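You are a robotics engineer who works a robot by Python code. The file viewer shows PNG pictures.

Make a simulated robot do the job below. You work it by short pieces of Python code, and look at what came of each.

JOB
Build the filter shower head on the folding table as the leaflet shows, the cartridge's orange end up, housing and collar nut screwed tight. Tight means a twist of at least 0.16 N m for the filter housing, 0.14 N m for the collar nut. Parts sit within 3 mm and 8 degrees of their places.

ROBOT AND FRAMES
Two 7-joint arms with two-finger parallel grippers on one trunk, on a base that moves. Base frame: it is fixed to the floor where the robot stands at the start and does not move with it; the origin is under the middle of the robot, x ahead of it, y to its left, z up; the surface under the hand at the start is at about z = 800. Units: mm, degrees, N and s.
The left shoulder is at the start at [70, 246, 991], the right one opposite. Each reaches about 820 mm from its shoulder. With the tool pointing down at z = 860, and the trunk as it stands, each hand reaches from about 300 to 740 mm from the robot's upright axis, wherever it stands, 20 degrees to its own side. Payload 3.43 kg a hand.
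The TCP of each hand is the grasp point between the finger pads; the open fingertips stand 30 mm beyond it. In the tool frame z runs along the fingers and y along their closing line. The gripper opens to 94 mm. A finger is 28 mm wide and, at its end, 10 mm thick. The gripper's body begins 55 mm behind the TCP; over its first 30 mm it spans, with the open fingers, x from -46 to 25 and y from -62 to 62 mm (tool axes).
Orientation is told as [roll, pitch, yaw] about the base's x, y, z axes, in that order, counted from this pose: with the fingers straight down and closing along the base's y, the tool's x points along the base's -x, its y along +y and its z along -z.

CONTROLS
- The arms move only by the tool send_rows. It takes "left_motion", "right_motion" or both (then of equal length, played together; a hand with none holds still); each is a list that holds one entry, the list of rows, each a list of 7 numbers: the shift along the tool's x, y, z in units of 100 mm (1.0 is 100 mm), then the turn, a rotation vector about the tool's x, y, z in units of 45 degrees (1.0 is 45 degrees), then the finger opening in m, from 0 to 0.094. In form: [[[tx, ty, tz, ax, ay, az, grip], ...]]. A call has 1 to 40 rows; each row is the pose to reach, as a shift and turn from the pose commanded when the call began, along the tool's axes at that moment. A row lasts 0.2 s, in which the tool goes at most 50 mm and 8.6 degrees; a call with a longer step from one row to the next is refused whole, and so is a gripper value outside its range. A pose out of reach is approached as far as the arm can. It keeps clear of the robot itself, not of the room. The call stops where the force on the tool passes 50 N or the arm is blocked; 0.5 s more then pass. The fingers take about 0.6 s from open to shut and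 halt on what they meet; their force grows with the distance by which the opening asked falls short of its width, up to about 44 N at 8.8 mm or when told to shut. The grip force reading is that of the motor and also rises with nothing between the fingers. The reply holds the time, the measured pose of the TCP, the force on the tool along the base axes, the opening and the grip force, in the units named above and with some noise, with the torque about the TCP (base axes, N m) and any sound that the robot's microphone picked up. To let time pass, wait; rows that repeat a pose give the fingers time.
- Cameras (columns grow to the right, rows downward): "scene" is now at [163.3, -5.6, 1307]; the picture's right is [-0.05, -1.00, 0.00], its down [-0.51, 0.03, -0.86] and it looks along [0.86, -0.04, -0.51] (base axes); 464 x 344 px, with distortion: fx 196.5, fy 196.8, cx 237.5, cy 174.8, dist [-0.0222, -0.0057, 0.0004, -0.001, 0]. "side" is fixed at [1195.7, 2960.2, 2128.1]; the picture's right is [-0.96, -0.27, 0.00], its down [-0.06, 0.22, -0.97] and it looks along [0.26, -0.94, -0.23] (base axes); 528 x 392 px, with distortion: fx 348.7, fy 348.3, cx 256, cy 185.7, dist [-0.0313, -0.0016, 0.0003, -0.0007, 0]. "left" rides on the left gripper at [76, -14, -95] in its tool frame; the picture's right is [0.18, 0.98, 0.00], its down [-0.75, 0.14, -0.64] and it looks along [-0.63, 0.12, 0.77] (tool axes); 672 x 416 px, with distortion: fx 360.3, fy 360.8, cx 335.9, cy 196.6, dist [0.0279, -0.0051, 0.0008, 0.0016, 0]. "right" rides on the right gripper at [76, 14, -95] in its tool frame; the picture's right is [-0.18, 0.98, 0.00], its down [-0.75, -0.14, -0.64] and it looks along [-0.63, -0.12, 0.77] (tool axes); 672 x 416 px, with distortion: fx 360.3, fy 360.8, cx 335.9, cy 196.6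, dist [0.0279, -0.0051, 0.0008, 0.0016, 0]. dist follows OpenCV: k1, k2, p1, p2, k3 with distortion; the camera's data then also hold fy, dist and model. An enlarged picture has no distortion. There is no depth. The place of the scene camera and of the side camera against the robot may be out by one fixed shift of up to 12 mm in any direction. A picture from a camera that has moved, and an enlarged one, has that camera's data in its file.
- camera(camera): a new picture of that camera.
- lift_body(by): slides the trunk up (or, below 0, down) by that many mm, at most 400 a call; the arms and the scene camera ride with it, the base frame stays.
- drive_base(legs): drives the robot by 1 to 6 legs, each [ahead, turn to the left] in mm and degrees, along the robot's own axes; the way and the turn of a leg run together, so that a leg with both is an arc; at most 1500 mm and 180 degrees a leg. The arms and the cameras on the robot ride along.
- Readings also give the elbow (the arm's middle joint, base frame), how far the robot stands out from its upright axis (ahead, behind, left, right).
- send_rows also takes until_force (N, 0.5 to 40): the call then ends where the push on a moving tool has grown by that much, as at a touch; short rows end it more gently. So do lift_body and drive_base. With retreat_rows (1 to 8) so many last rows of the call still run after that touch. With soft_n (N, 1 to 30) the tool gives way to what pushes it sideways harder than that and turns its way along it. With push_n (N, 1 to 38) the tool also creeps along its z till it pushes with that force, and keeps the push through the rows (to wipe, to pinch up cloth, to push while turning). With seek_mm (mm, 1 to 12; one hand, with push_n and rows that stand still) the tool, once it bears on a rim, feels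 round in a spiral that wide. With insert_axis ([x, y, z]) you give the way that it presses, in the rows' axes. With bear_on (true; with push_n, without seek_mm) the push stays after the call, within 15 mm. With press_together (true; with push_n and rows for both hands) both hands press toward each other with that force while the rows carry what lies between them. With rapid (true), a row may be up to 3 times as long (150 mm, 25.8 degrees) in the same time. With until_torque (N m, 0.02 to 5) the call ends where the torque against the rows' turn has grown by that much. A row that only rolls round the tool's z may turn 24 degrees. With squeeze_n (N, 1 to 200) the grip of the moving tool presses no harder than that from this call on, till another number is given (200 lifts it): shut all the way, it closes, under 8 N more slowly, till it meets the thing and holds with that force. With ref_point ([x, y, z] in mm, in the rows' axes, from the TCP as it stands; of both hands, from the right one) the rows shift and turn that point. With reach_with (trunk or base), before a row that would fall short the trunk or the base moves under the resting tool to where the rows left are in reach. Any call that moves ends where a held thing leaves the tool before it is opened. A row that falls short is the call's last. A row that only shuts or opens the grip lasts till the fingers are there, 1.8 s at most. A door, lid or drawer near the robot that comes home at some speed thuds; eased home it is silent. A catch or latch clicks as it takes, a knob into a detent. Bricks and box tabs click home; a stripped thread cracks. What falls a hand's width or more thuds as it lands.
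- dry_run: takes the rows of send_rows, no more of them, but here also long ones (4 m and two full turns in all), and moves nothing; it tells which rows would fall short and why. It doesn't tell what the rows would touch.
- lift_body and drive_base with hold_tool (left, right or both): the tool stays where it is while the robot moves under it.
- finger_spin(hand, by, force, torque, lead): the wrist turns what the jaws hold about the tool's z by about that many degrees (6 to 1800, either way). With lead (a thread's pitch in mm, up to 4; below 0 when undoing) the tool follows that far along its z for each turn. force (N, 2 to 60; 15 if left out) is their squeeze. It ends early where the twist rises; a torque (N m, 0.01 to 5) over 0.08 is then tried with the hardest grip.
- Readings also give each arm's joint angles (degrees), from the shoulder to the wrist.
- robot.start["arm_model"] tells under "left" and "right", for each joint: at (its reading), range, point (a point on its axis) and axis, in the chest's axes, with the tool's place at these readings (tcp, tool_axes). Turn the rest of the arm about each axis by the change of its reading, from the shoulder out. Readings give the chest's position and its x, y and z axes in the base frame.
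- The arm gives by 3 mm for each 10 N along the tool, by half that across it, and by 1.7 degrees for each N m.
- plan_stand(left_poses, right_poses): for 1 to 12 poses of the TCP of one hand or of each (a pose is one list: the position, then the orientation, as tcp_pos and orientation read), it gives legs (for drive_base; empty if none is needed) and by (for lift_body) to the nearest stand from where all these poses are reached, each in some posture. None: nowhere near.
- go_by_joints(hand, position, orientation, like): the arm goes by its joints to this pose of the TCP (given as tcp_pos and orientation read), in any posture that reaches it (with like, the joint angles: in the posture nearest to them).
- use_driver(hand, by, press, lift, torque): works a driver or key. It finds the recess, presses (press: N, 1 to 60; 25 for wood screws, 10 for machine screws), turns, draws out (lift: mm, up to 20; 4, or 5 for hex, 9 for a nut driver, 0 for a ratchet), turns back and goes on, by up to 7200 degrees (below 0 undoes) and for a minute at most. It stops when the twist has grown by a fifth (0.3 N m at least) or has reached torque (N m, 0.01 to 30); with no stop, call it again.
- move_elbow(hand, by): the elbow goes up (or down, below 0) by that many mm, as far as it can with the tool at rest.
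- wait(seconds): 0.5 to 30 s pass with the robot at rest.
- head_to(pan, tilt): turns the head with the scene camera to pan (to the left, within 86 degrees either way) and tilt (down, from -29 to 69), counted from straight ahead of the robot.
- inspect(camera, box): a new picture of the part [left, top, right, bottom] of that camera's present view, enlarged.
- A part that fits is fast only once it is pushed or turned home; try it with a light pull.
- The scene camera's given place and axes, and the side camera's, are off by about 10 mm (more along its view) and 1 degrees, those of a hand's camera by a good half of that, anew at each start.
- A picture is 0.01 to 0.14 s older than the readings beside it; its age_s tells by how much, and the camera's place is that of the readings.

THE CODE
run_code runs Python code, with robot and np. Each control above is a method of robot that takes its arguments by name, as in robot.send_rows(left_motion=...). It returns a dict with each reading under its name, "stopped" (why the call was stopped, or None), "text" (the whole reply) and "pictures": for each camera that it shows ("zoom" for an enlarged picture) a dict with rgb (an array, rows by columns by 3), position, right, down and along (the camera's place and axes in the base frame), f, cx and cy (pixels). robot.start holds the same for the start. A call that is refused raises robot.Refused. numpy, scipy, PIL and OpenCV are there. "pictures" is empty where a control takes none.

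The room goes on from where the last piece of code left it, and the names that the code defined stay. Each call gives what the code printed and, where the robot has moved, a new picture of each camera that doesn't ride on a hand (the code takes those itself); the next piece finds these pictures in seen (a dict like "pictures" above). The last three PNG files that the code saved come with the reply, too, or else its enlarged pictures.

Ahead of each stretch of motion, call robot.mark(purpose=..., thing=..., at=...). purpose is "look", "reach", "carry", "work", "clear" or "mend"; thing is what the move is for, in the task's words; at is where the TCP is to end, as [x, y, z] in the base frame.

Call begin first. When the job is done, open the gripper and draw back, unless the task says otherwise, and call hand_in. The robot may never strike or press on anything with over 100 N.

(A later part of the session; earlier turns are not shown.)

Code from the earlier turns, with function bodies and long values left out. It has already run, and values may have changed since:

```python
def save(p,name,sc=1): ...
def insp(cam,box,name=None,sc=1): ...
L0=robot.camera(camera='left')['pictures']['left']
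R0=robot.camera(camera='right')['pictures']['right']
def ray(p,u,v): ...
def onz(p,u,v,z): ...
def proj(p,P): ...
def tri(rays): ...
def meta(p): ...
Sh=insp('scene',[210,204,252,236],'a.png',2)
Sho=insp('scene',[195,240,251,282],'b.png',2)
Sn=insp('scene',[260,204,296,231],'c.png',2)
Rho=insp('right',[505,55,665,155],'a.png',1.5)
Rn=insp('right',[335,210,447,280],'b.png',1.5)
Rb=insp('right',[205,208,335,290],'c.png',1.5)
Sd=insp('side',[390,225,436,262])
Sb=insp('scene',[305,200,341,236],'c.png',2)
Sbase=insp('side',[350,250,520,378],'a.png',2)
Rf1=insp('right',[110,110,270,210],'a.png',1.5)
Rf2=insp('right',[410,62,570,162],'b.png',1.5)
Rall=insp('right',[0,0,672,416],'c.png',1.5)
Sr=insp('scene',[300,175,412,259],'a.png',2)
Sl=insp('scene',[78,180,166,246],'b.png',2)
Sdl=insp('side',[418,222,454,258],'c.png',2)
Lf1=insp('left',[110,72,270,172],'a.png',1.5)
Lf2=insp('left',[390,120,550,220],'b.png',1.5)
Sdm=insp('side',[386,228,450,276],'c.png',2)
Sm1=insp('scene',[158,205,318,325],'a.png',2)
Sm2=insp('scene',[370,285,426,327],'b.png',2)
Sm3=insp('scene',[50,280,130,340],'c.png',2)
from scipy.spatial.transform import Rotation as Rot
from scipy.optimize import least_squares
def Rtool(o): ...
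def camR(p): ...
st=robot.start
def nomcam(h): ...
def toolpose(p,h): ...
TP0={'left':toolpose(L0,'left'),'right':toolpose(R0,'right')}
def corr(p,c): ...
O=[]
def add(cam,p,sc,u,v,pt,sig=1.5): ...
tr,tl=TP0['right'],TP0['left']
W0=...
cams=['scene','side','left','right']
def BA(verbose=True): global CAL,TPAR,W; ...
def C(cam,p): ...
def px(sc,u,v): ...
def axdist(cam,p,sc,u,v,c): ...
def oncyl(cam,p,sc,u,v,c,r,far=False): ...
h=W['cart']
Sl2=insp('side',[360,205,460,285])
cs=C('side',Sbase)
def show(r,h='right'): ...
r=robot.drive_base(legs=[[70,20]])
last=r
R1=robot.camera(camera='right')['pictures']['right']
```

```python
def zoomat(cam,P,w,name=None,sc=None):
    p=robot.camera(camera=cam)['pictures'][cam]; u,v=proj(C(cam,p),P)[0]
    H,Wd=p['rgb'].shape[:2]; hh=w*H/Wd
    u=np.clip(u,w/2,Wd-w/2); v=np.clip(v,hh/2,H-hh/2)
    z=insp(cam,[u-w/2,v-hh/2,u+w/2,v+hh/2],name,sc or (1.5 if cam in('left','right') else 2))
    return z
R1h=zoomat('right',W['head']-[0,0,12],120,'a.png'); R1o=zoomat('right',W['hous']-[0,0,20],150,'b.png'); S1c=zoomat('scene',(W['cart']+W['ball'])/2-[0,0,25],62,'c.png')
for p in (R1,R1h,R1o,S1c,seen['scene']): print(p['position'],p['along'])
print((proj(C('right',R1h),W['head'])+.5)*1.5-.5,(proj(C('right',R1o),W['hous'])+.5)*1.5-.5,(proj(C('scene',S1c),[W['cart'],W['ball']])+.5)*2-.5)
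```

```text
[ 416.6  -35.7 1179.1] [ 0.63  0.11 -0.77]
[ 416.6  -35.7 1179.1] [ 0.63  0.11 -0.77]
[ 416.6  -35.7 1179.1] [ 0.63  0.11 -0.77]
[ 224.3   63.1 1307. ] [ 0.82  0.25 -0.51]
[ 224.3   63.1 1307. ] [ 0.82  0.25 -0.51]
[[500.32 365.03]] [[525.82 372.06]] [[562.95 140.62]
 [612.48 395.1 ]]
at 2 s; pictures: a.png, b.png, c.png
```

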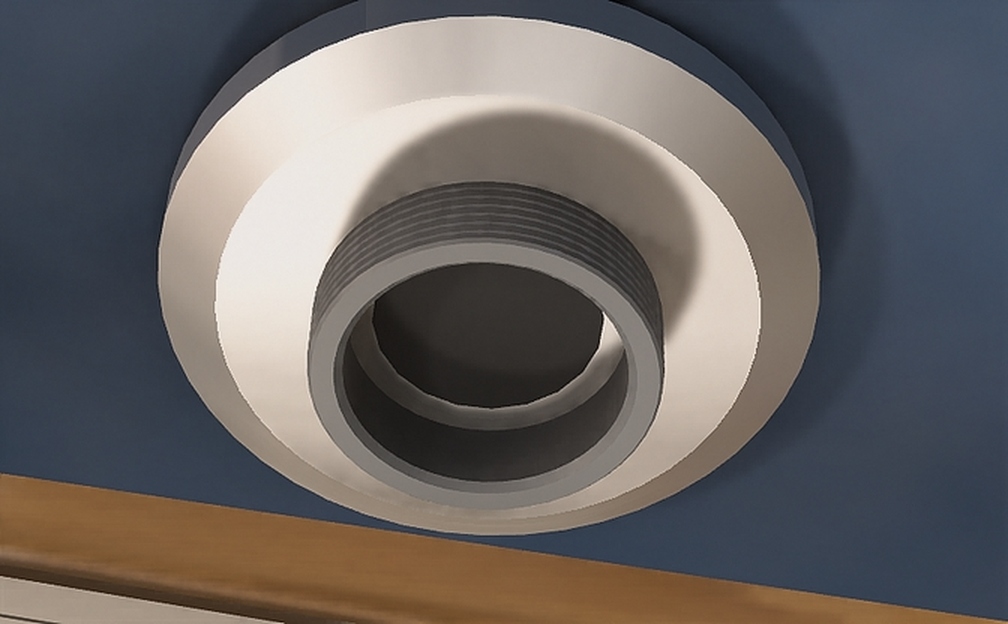

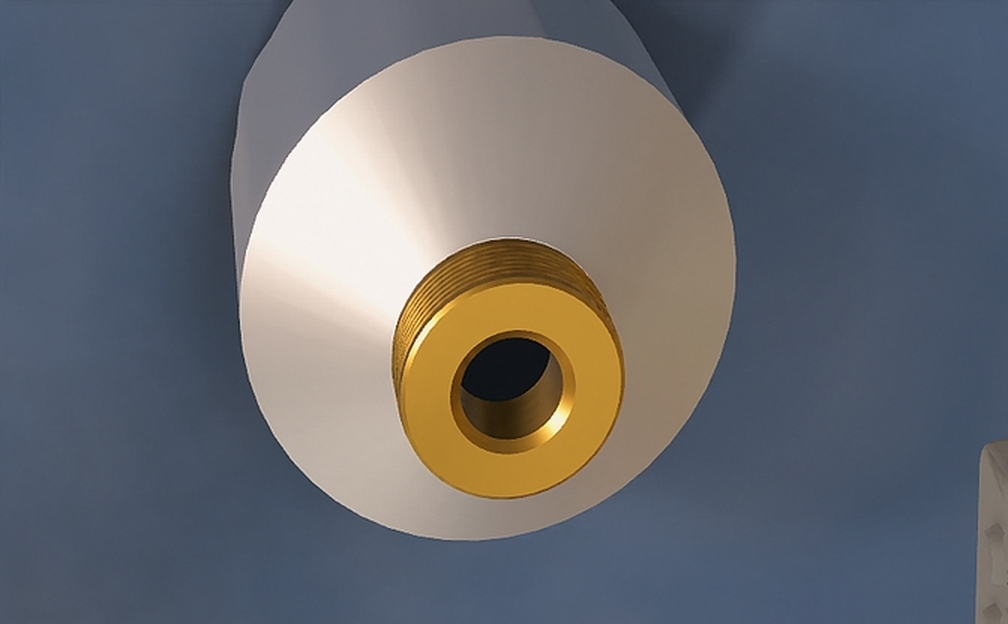

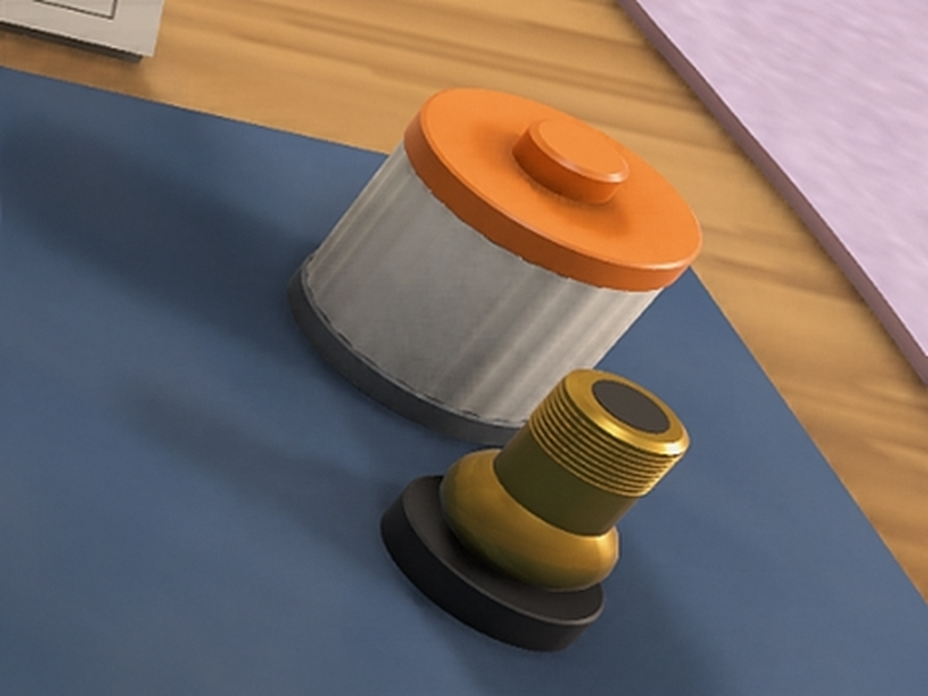

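```python
add('right',R1h,1.5,486,376,'head');add('right',R1o,1.5,513,391,'hous');add('right',R1,1.5,622,346,'mFL',1)
add('scene',S1c,2,578,148,'cart');add('scene',S1c,2,631,405,'ball')
N0=len(O)-5
def BA(verbose=True,odo=True):
    global CAL,W,TPAR,VIEW,ODO
    names=list(W0); key=lambda o:(o[0],tuple(np.round(o[1]['position'],1)))
    views=sorted({key(o) for o in O if o[0]!='side'}); nW=3*len(names)
    def unpack(x):
        Cc={c:x[6*i:6*i+6] for i,c in enumerate(cams)}; t=x[24:31]
        return Cc,t,{n:x[31+3*i:34+3*i] for i,n in enumerate(names)},x[31+nW:34+nW],{v:x[34+nW+6*i:40+nW+6*i] for i,v in enumerate(views)}
    pre=[(camR(o[1]),np.array(o[1]['position']),key(o)) for o in O]
    nrm=[]
    for o,(R,p,k) in zip(O,pre):
        d=R.T@ray(dict(o[1],right=R[:,0],down=R[:,1],along=R[:,2]),o[2],o[3])[1]; nrm.append(d[:2]/d[2])
    def res(x):
        Cc,t,Wp,od,V=unpack(x); out=[]
        RC={c:Rot.from_rotvec(np.radians(Cc[c][:3])).as_matrix() for c in cams}; RV={v:Rot.from_rotvec(np.radians(V[v][:3])).as_matrix() for v in views}
        Ro=Rot.from_euler('z',od[2],degrees=True).as_matrix()
        for i,((cam,pp,u,v,s,sig),(R,p,k)) in enumerate(zip(O,pre)):
            own=False
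            if isinstance(s,str):
                P=Wp[s]
                if i<N0 and cam!='side': P=Ro@P+[od[0],od[1],0]
            else:
                Rt,pt=s[1]
                q=[s[2]*(14+t[0]),s[3]*(s[4]/2+t[1]),30+t[2]] if s[0]=='tip' else [t[3],s[3]*t[5+s[2]],t[4]]
                P=pt+Rt@np.array(q); own=cam in('left','right')
            if cam!='side' and not own: R=RV[k]@R; p=p+V[k][3:]
            d=RC[cam].T@(R.T@(P-p)-Cc[cam][3:])
            out+=list((d[:2]/d[2]-nrm[i])*pp['f']/sig)
        for c in cams:
            k=1 if c in('scene','side') else .55
            out+=list(Cc[c][:3]/(0.8*k))+list(Cc[c][3:]/(np.array([9,9,20])*k))
        out+=list(t[:3]/np.array([.5,.5,.3]))
        zs=np.array([Wp[n][2] for n in ('mFL','mNL','mNR','mFR')]); out+=list((zs-zs.mean())/.2)
        out+=list(od/(np.array([2,2,.3]) if odo else 1e-3))
        for v in views: out+=list(V[v]/np.array([.06]*3+[.5]*3))
        return np.array(out)
    x0=np.concatenate([np.concatenate([CAL[c] for c in cams]),TPAR]+[np.array(W.get(n,W0[n]),float) for n in names]+[np.zeros(3+6*len(views))])
    s=least_squares(res,x0,loss='soft_l1',f_scale=2)
    CAL,TPAR,W,ODO,VIEW=unpack(s.x)
    sd=np.sqrt(np.diag(np.linalg.inv(s.jac.T@s.jac))); Cs,ts,Ws,_,_=unpack(sd)
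    if verbose:
        for c in cams: print(c,CAL[c],Cs[c])
        print(TPAR,'odo',ODO,'cost',s.cost)
        for n in names: print(n,W[n],Ws[n])
        for v in views: print(v[0],np.array(v[1]),VIEW[v])
        rr=res(s.x)[:2*len(O)].reshape(-1,2); print('rms',np.sqrt((rr**2).mean()))
        for o,e in zip(O,rr):
            if np.abs(e).max()>1.8: print(o[0],o[4] if isinstance(o[4],str) else (o[4][0],o[4][2:]),e)
BA(odo=False); BA()
from scipy.spatial.transform import Slerp
CMD={'right':[np.array([492.4,-22.4,1084.4]),Rtool([0.05,0,20.05]),94.]}
def rows_from(h,poses):
    p0,Rr,_=CMD[h]
    return [[float(a) for a in list(Rr.T@(np.array(p)-p0)/100)+list(np.degrees(Rot.from_matrix(Rr.T@R).as_rotvec())/45)+[g/1000]] for p,R,g in poses]
def path(h,pts,ori=None,grip=None,v=200,w=36,rad=40,turn=(0,1),nmin=2):
    p0,Rr,g0=CMD[h]; R1_=Rr if ori is None else Rtool(ori); g1=g0 if grip is None else grip
    P=[p0]+[np.array(p,float) for p in pts]; D=[P[0]]
    for i in range(1,len(P)-1):
        a=P[i-1]-P[i];b=P[i+1]-P[i];la=np.linalg.norm(a);lb=np.linalg.norm(b)
        rr=rad[i-1] if isinstance(rad,(list,tuple)) else rad
        A=P[i]+a/la*min(rr,la*(1 if i==1 else .5));B=P[i]+b/lb*min(rr,lb*(1 if i==len(P)-2 else .5))
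        for t in np.linspace(0,1,15): D.append((1-t)**2*A+2*t*(1-t)*P[i]+t*t*B)
    D.append(P[-1]);D=np.array(D);S=np.r_[0,np.cumsum(np.linalg.norm(np.diff(D,axis=0),axis=1)+1e-9)]
    ang=np.degrees(Rot.from_matrix(Rr.T@R1_).magnitude())/(turn[1]-turn[0])
    need=max(S[-1]/(v*.2),ang/(w*.2)); n=nmin
    while True:
        k=np.arange(n)+.5; sp=np.minimum(1,np.minimum(k,n-k)/2.2)
        if sp.sum()>=need: break
        n+=1
    fr=np.cumsum(sp)/sp.sum(); sl=Slerp([0,1],Rot.from_matrix([Rr,R1_]))
    return [(np.array([np.interp(f*S[-1],S,D[:,j]) for j in range(3)]),sl(float(np.clip((f-turn[0])/(turn[1]-turn[0]),0,1))).as_matrix(),g1) for f in fr]
LOG=[]
def run(h,poses,dry=False,**kw):
    global last
    rows=rows_from(h,poses)
    if dry:
        r=robot.dry_run(**{h+'_motion':[rows]}); print(len(rows),r['text']); return r
    r=robot.send_rows(**{h+'_motion':[rows]},**kw); last=r
    if r['stopped'] or 'push_n' in kw or 'soft_n' in kw:
        CMD[h]=[np.array(r[h+'_tcp_pos']),poses[-1][1] if np.degrees(Rot.from_matrix(Rtool(r[h+'_orientation']).T@poses[-1][1]).magnitude())<.5 else Rtool(r[h+'_orientation']),poses[-1][2]]
    else: CMD[h]=[np.array(poses[-1][0]),poses[-1][1],poses[-1][2]]
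    LOG.append((CMD[h][0].copy(),r)); show(r,h); print('  cmd',CMD[h][0],'rows',len(rows),extra(r)); return r
def extra(r):
    skip=('clock','left_','right_','trunk travel','robot x','stands out','chest','head pan')
    return [l for l in r['text'].split('\n') if not l.startswith(skip)]
ps=path('right',[[W['cart'][0],W['cart'][1],990],[W['cart'][0],W['cart'][1],930]],ori=[0,0,0],grip=62,rad=120)
run('right',ps,dry=True)
```

```text
scene [ 1.17 -0.36  0.29 -5.04 -2.15 19.65] [0.17 0.1  0.08 0.9  1.12 0.74]
side [ -0.72   0.13   0.06   8.51  11.26 -18.53] [ 0.1   0.12  0.14  6.73  6.5  11.07]
left [ 0.02 -0.03 -0.34  1.51  1.79  1.4 ] [0.19 0.12 0.13 0.26 0.51 0.6 ]
right [ 0.24 -0.32 -0.11  4.18  2.52 11.37] [0.16 0.09 0.08 0.2  0.44 0.56]
[ -0.23   0.65  -0.01  24.   -63.94  21.58  39.28] odo [-0.  0.  0.] cost 21.669005086540896
hous [515.5   25.63 899.57] [0.75 0.4  1.  ]
nut [ 694.33 -160.8   844.96] [1.5  0.67 1.3 ]
ball [ 642.82 -317.91  864.45] [1.54 1.12 1.35]
cart [ 693.31 -330.22  875.64] [1.7  1.19 1.34]
head [698.9    0.96 842.09] [1.35 0.56 1.27]
mFL [764.6  137.45 809.59] [1.59 0.94 1.27]
mNL [410.23 147.97 809.61] [0.82 0.91 1.26]
mNR [ 393.69 -387.62  809.62] [1.02 1.22 1.28]
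mFR [ 747.38 -398.51  809.63] [1.98 1.5  1.28]
left [ 419.7  201.1 1098.4] [ 0.   -0.02  0.01  0.09  0.06  0.1 ]
right [ 309.3 -163.5 1178.9] [-0.02 -0.01 -0.04  0.15 -0.46  0.29]
right [ 416.6  -35.7 1179.1] [ 0.03  0.05  0.03 -0.85  0.44 -0.14]
scene [ 163.3   -5.6 1307. ] [-0.01  0.03 -0.04 -0.26 -0.12 -0.  ]
scene [ 224.3   63.1 1307. ] [ 0.02 -0.02  0.04  0.21  0.22  0.  ]
rms 0.44690972579036403
scene [ 1.03 -0.35  0.33 -4.76 -2.95 19.71] [0.17 0.1  0.08 0.9  1.18 0.73]
side [-0.7   0.26  0.13  6.03 11.9  -8.51] [ 0.1   0.14  0.15  7.06  6.51 11.49]
left [ 0.14 -0.02 -0.32  1.48  2.07  1.37] [0.19 0.12 0.13 0.26 0.52 0.6 ]
right [ 0.34 -0.37 -0.14  4.26  2.77 11.35] [0.17 0.1  0.08 0.2  0.46 0.56]
[ -0.22   0.67  -0.01  23.87 -64.04  21.58  39.27] odo [-1.13 -0.68  0.21] cost 17.498248358634115
hous [515.73  24.51 899.85] [0.77 0.66 1.06]
nut [ 693.44 -162.23  845.1 ] [1.54 1.   1.36]
ball [ 641.65 -318.88  864.55] [1.64 1.37 1.41]
cart [ 692.07 -331.26  875.68] [1.78 1.43 1.4 ]
head [698.52  -0.49 842.48] [1.36 0.85 1.35]
mFL [764.48 135.45 809.77] [1.57 1.22 1.35]
mNL [411.22 147.32 809.79] [1.   1.06 1.34]
mNR [ 392.71 -387.95  809.78] [1.3  1.55 1.36]
mFR [ 745.66 -399.66  809.79] [2.1  1.75 1.36]
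left [ 419.7  201.1 1098.4] [ 0.   -0.01  0.01  0.06  0.06  0.06]
right [ 309.3 -163.5 1178.9] [ 0.   -0.   -0.01  0.02 -0.13  0.32]
right [ 416.6  -35.7 1179.1] [-0.01  0.03 -0.   -0.43 -0.09 -0.14]
scene [ 163.3   -5.6 1307. ] [ 0.01  0.02 -0.02 -0.13 -0.01 -0.05]
scene [ 224.3   63.1 1307. ] [ 0.   -0.02  0.02  0.13  0.07  0.05]
rms 0.4245634519723272
13 every row is in reach
at 2 s; pictures: scene, side
```

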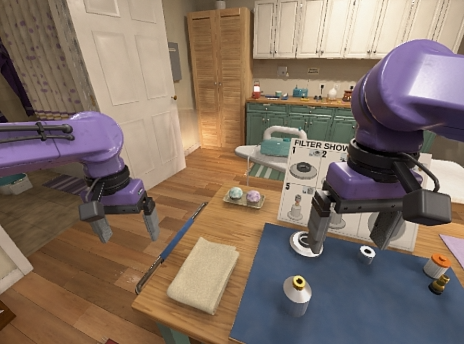

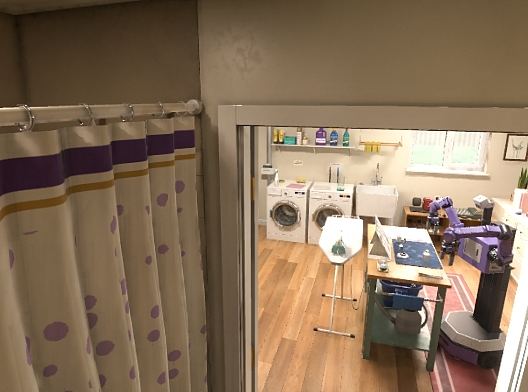

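```python
c=W['cart']
robot.mark(purpose='reach',thing='cartridge',at=[692,-331,860])
r=run('right',path('right',[[c[0],c[1],985],[c[0],c[1],915]],ori=[0,0,0],grip=62,rad=120))
R2=robot.camera(camera='right')['pictures']['right']; save(R2,'a.png',1.5); print(toolpose(R2,'right')[1])
R2c=zoomat('right',W['cart']-[0,0,15],200,'b.png'); R2b=zoomat('right',W['ball']-[0,0,5],130,'c.png')
def pp(cam,p,P,sc=None):
    sc=sc or (1.5 if cam in('left','right') else 2); return (proj(C(cam,p),P)+.5)*sc-.5
print(pp('right',R2c,W['cart']),pp('right',R2b,W['ball']),pp('right',R2,W['mFR']))
```

```text
t 4.9 stop None pos [691.0, -333.3, 914.1] ori [0.0, 0.1, 0.0] F [-0.2, 0.2, -0.1] T [0.0, 0.01, 0.0] open 62.0 grip 0.0 q [142.2, 77.8, 46.1, 84.1, -38.9, -122.3, 65.2]
  cmd [ 692.07 -331.26  915.  ] rows 13 ["right joints allow a turn about the tool's z of: [180.0, -240.0]"]
[ 692.8  -332.79  913.09]
[[504.04 398.18]] [[ 503.75 -314.  ]] [[366.84 248.6 ]]
at 5 s; pictures: scene, side, a.png, b.png, c.png
```

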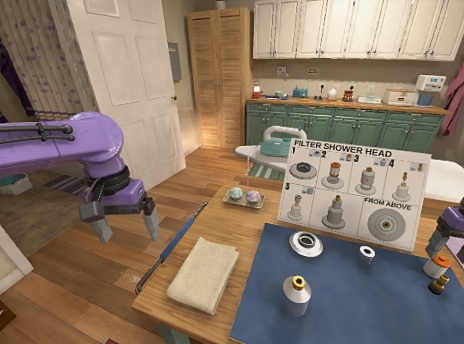

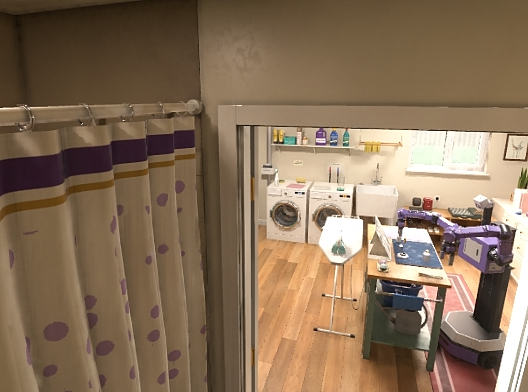

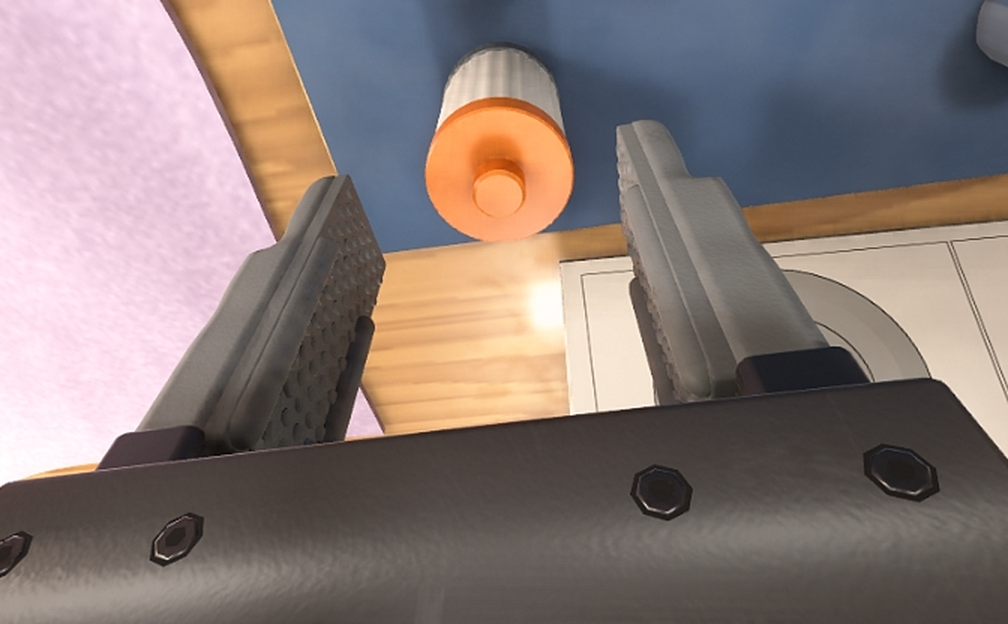

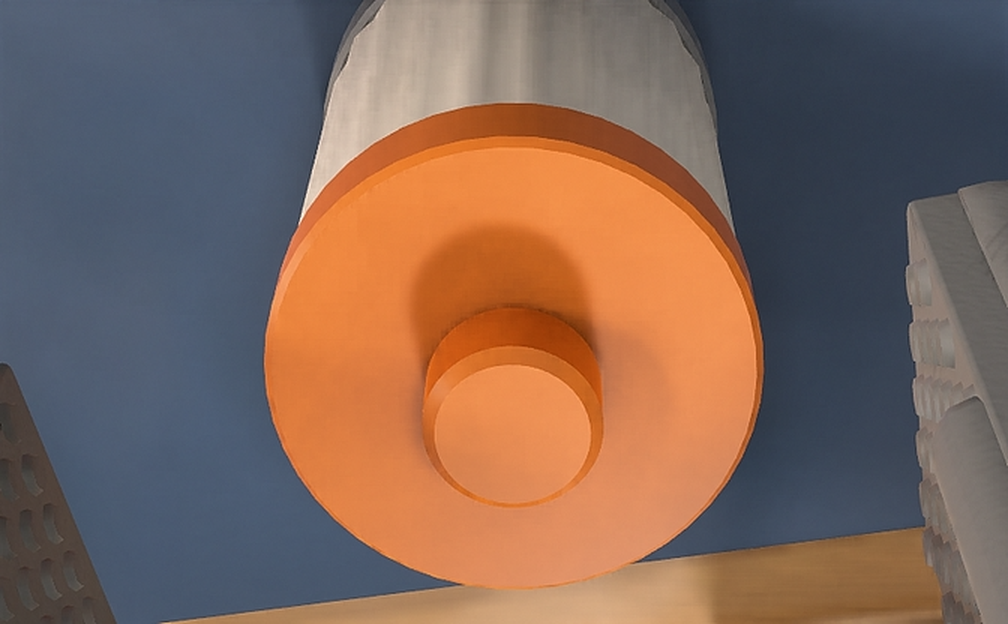

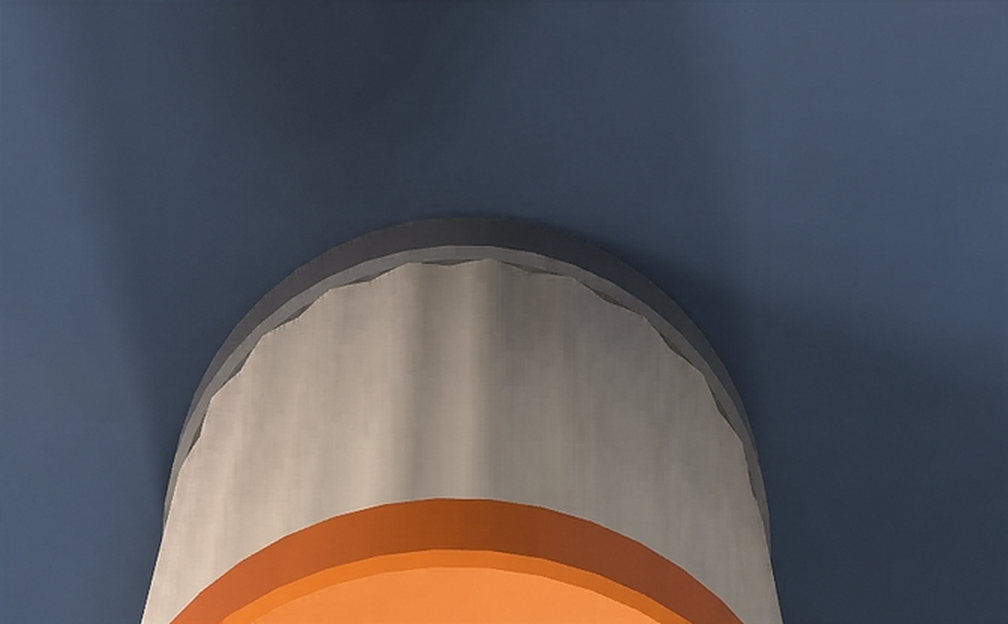

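```python
R2f1=insp('right',[170,105,300,187],'a.png',1.5); R2f2=insp('right',[360,70,490,152],'b.png',1.5)
S2=zoomat('side',[690,-331,880],30,'c.png')
t2=toolpose(R2,'right')
def tipsW(tp,op): return np.array([tp[1]+tp[0]@np.array([sx*(14+TPAR[0]),sy*(op/2+TPAR[1]),30+TPAR[2]]) for sy in(-1,1) for sx in (1,-1)])
print(pp('right',R2f1,tipsW(t2,62)[:2]),pp('right',R2f2,tipsW(t2,62)[2:]),pp('side',S2,tipsW(t2,62)),pp('side',S2,[W['cart'],W['ball']]))
```

```text
[[486.95  84.78]
 [675.07 547.92]] [[398.68 110.79]
 [429.54 629.57]] [[541.7  354.17]
 [450.41 345.95]
 [567.22 426.33]
 [474.2  417.8 ]] [[508.83 409.32]
 [679.91 472.11]]
at 5 s; pictures: a.png, b.png, c.png
```

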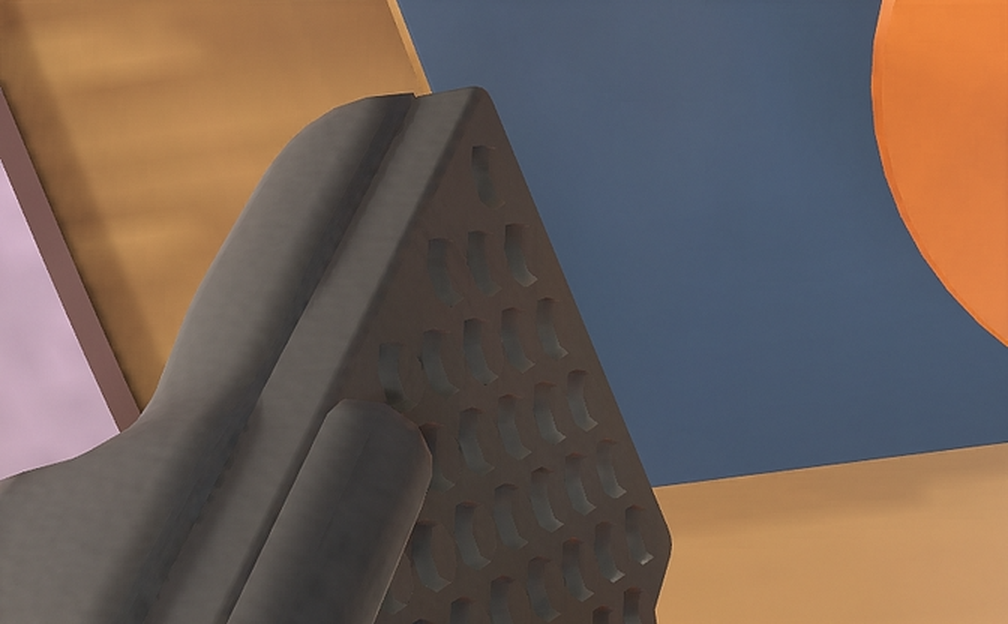

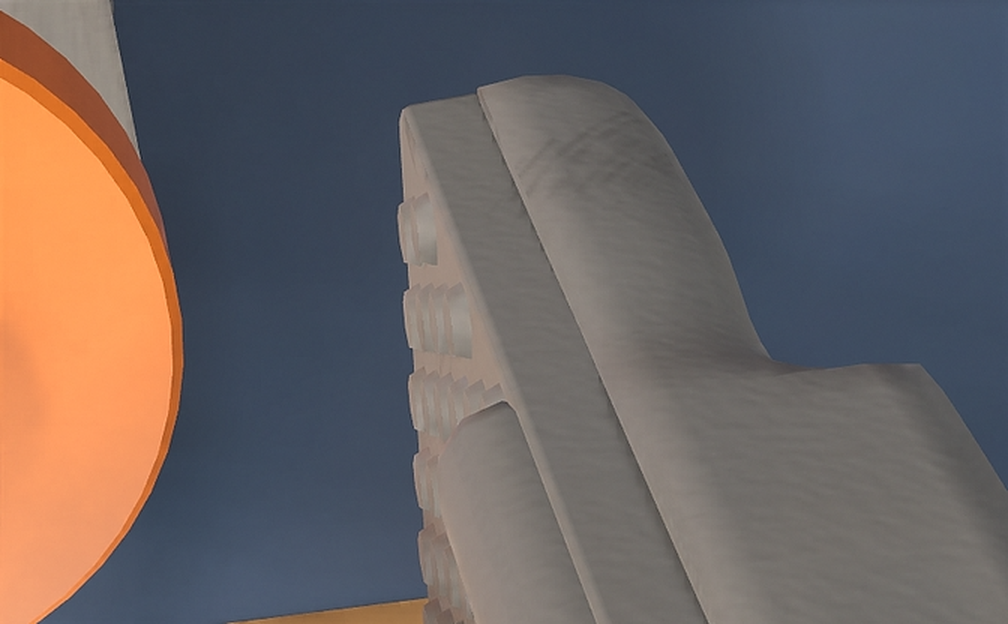

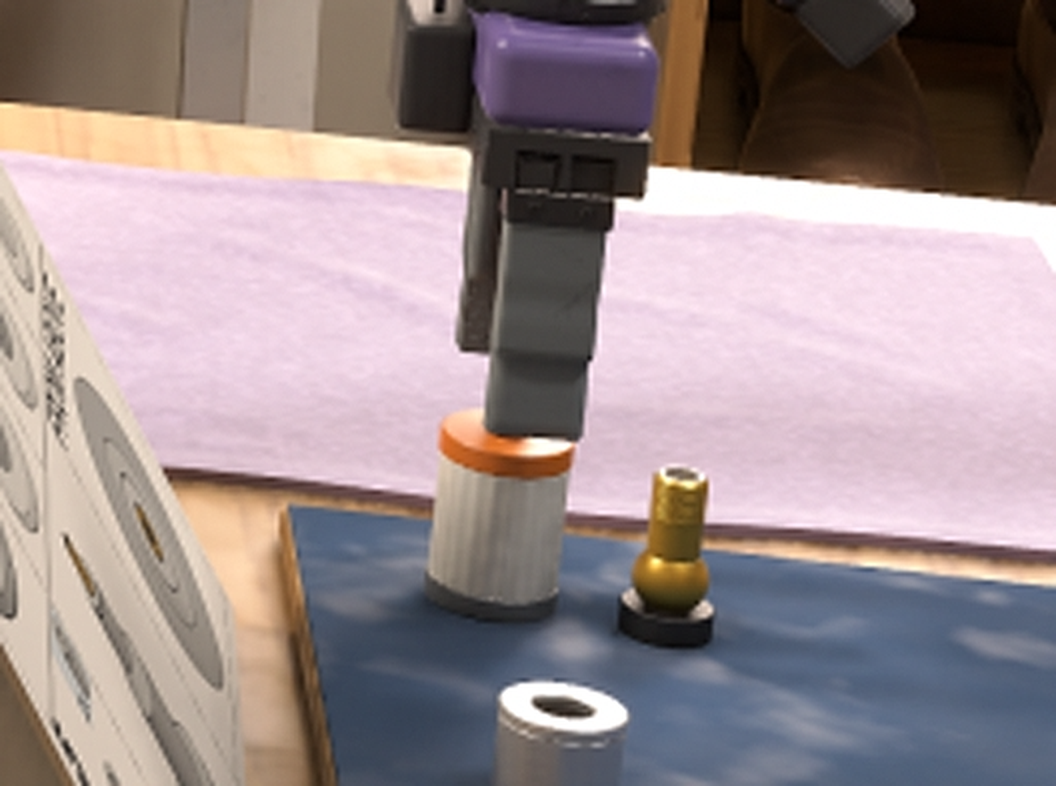

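```python
add('right',R2c,1.5,512.5,434,'cart',2)
add('right',R2f1,1.5,486,85,('tip',t2,1,-1,62),3);add('right',R2f1,1.5,674,543,('tip',t2,-1,-1,62),4);add('right',R2f2,1.5,399,107,('tip',t2,1,1,62),3)
add('side',S2,2,456,349,('tip',t2,-1,-1,62),2.5)
BA()
def intool(p,P,h='right'):
    k=(h,tuple(np.round(p['position'],1))); v=VIEW.get(k,np.zeros(6)); Rn,pn=nomcam(h)
    Rt=Rot.from_rotvec(np.radians(v[:3])).as_matrix()@camR(p)@Rn.T; t=p['position']+v[3:]-Rt@pn
    return Rt.T@(P-t),t
print(intool(R2,W['cart']))
```

```text
scene [ 1.24 -0.39  0.26 -4.57 -1.85 19.43] [0.13 0.09 0.07 0.86 1.01 0.7 ]
side [ -0.69   0.12   0.15   8.77  10.05 -18.96] [0.1  0.1  0.14 7.   6.03 7.8 ]
left [-0.02 -0.03 -0.35  1.53  1.67  1.31] [0.17 0.12 0.13 0.25 0.45 0.57]
right [ 0.14 -0.33 -0.14  4.18  2.34 11.29] [0.13 0.08 0.08 0.18 0.37 0.54]
[ -0.21   0.68  -0.01  24.16 -63.98  21.57  39.26] odo [-1.42 -0.42  0.15] cost 19.8782144141107
hous [516.45  24.76 900.19] [0.62 0.57 0.91]
nut [ 695.25 -161.75  845.66] [0.93 0.61 1.09]
ball [ 643.71 -318.72  864.96] [0.92 0.82 1.14]
cart [ 694.52 -331.21  876.13] [0.79 0.58 1.09]
head [699.91   0.04 842.86] [0.94 0.64 1.12]
mFL [765.8  136.24 810.15] [1.21 1.05 1.05]
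mNL [411.64 147.2  810.16] [0.98 1.06 1.05]
mNR [ 394.5  -387.86  810.16] [0.77 1.12 1.06]
mFR [ 748.38 -399.67  810.19] [1.15 1.04 1.06]
left [ 419.7  201.1 1098.4] [ 0.01 -0.01  0.01  0.08  0.09  0.08]
right [ 309.3 -163.5 1178.9] [-0.01 -0.   -0.01 -0.   -0.18  0.31]
right [ 416.6  -35.7 1179.1] [-0.    0.02  0.   -0.3  -0.03 -0.09]
right [ 616.9 -318.8 1008.2] [-0.    0.01 -0.   -0.33 -0.05 -0.17]
scene [ 163.3   -5.6 1307. ] [ 0.01  0.03 -0.03 -0.23 -0.01 -0.11]
scene [ 224.3   63.1 1307. ] [ 0.   -0.04  0.03  0.22  0.11  0.11]
rms 0.4394260090903212
(array([-2.13,  1.58, 36.77]), array([ 692.44, -332.84,  912.9 ]))
at 5 s; pictures: none, as the robot has not moved
```

```python
def grip(h,g,n=1,**kw): return run(h,[(CMD[h][0],CMD[h][1],g)]*n,**kw)
p=CMD['right'][0]+[2.1,1.6,-53]
r=run('right',path('right',[p],v=110))
R3=zoomat('right',W['cart']-[0,0,12],330,'a.png'); print(toolpose(R3,'right')[1],pp('right',R3,W['cart']))
r=grip('right',0,squeeze_n=20)
R4=zoomat('right',W['cart']-[0,0,12],330,'b.png'); print(toolpose(R4,'right')[1],pp('right',R4,W['cart']))
S4=zoomat('side',[690,-331,860],30,'c.png')
```

```text
t 6.2 stop None pos [692.4, -328.6, 860.2] ori [0.0, 0.1, 0.1] F [0.1, -0.4, 0.5] T [-0.01, 0.0, -0.02] open 62.0 grip 0.0 q [137.9, 79.7, 44.0, 86.8, -45.8, -112.3, 60.5]
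  cmd [ 694.17 -329.66  862.  ] rows 5 ["right joints allow a turn about the tool's z of: [190.0, -230.0]"]
[ 693.23 -330.62  860.12] [[500.44 398.2 ]]
t 8.3 stop None pos [692.7, -328.1, 860.3] ori [0.0, 0.1, 0.1] F [-0.3, -0.8, 1.3] T [0.03, 0.04, -0.01] open 38.6 grip 16.9 q [137.9, 79.6, 44.0, 86.6, -45.7, -112.1, 60.4]
  cmd [ 694.17 -329.66  862.  ] rows 1 ["right joints allow a turn about the tool's z of: [190.0, -230.0]"]
[ 693.5  -330.21  860.17] [[498.49 396.2 ]]
at 8 s; pictures: scene, side, a.png, b.png, c.png
```

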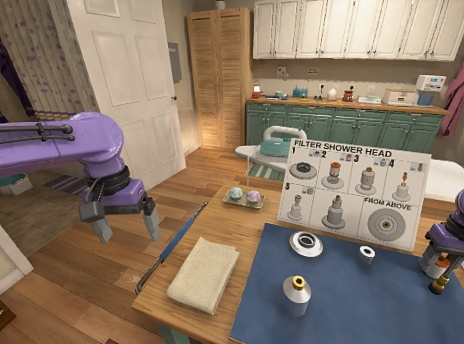

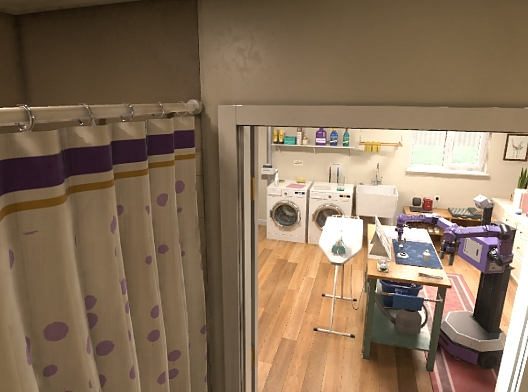

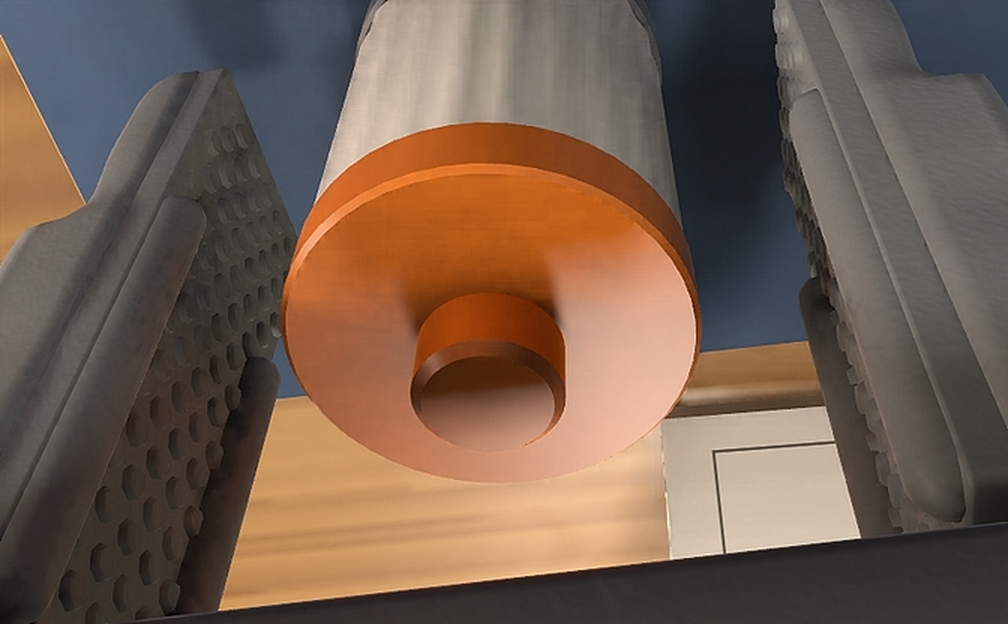

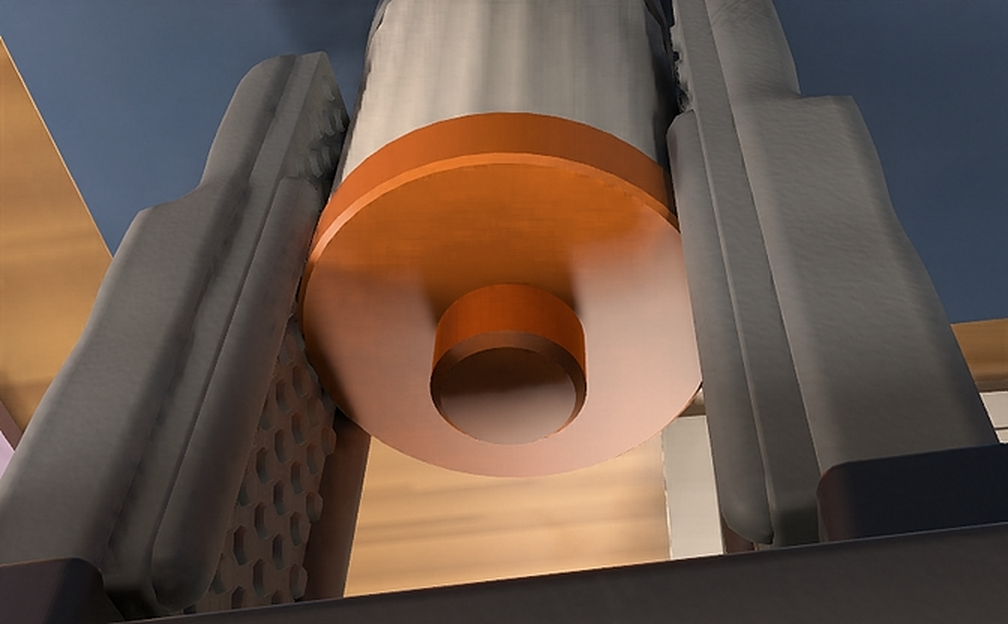

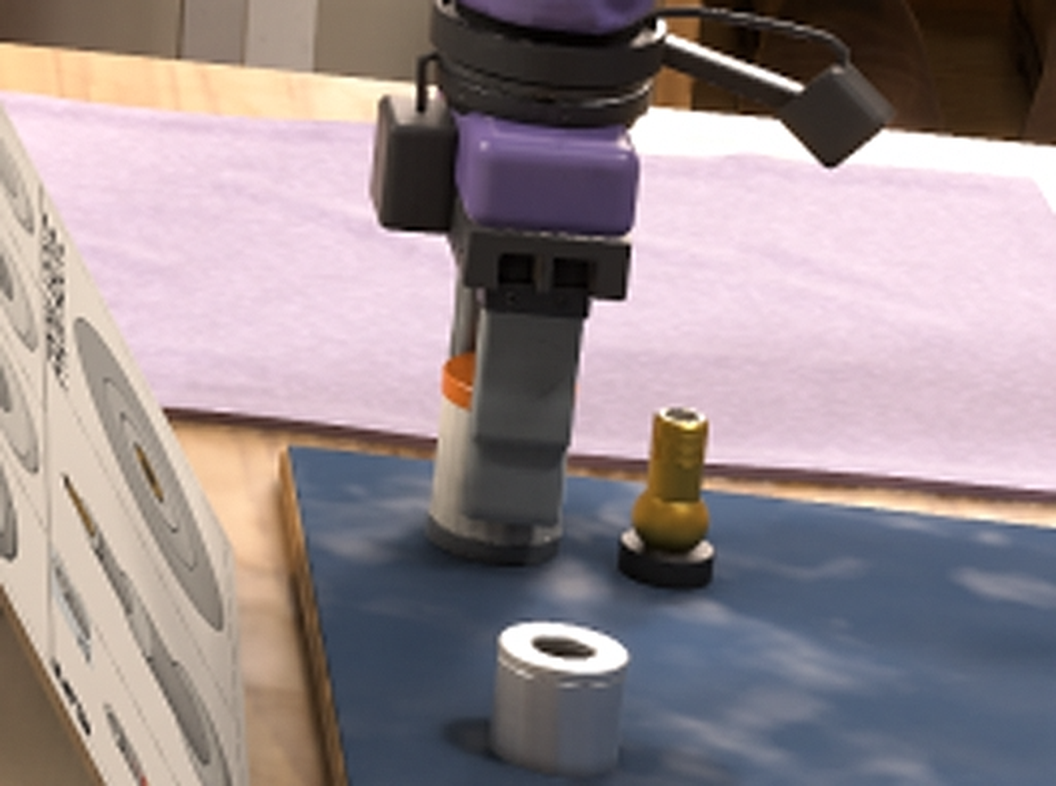

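```python
add('right',R3,1.5,488,403.5,'cart',2)
h=W['head']; c=CMD['right'][0]
robot.mark(purpose='carry',thing='cartridge',at=[700,0,880])
r=run('right',path('right',[[c[0],c[1],950],[h[0],h[1]-1,950],[h[0],h[1]-1,903]],rad=[60,40],v=190))
R5=robot.camera(camera='right')['pictures']['right']; save(R5,'a.png',1.5); print(toolpose(R5,'right')[1])
R5z=insp('right',[205,15,465,176],'b.png',1.5)
S5=zoomat('side',[700,0,860],26,'c.png')
```

```text
t 11.6 stop None pos [699.0, -0.7, 901.0] ori [0.0, 0.1, 0.1] F [-0.3, 1.4, -0.5] T [-0.01, 0.02, 0.0] open 38.6 grip 17.0 q [124.1, 32.9, 52.7, 76.9, -28.4, -98.0, 82.0]
  cmd [699.91  -0.96 903.  ] rows 14 ["right joints allow a turn about the tool's z of: [140.0, -300.0]"]
[698.67  -1.39 901.17]
at 12 s; pictures: scene, side, a.png, b.png, c.png
```

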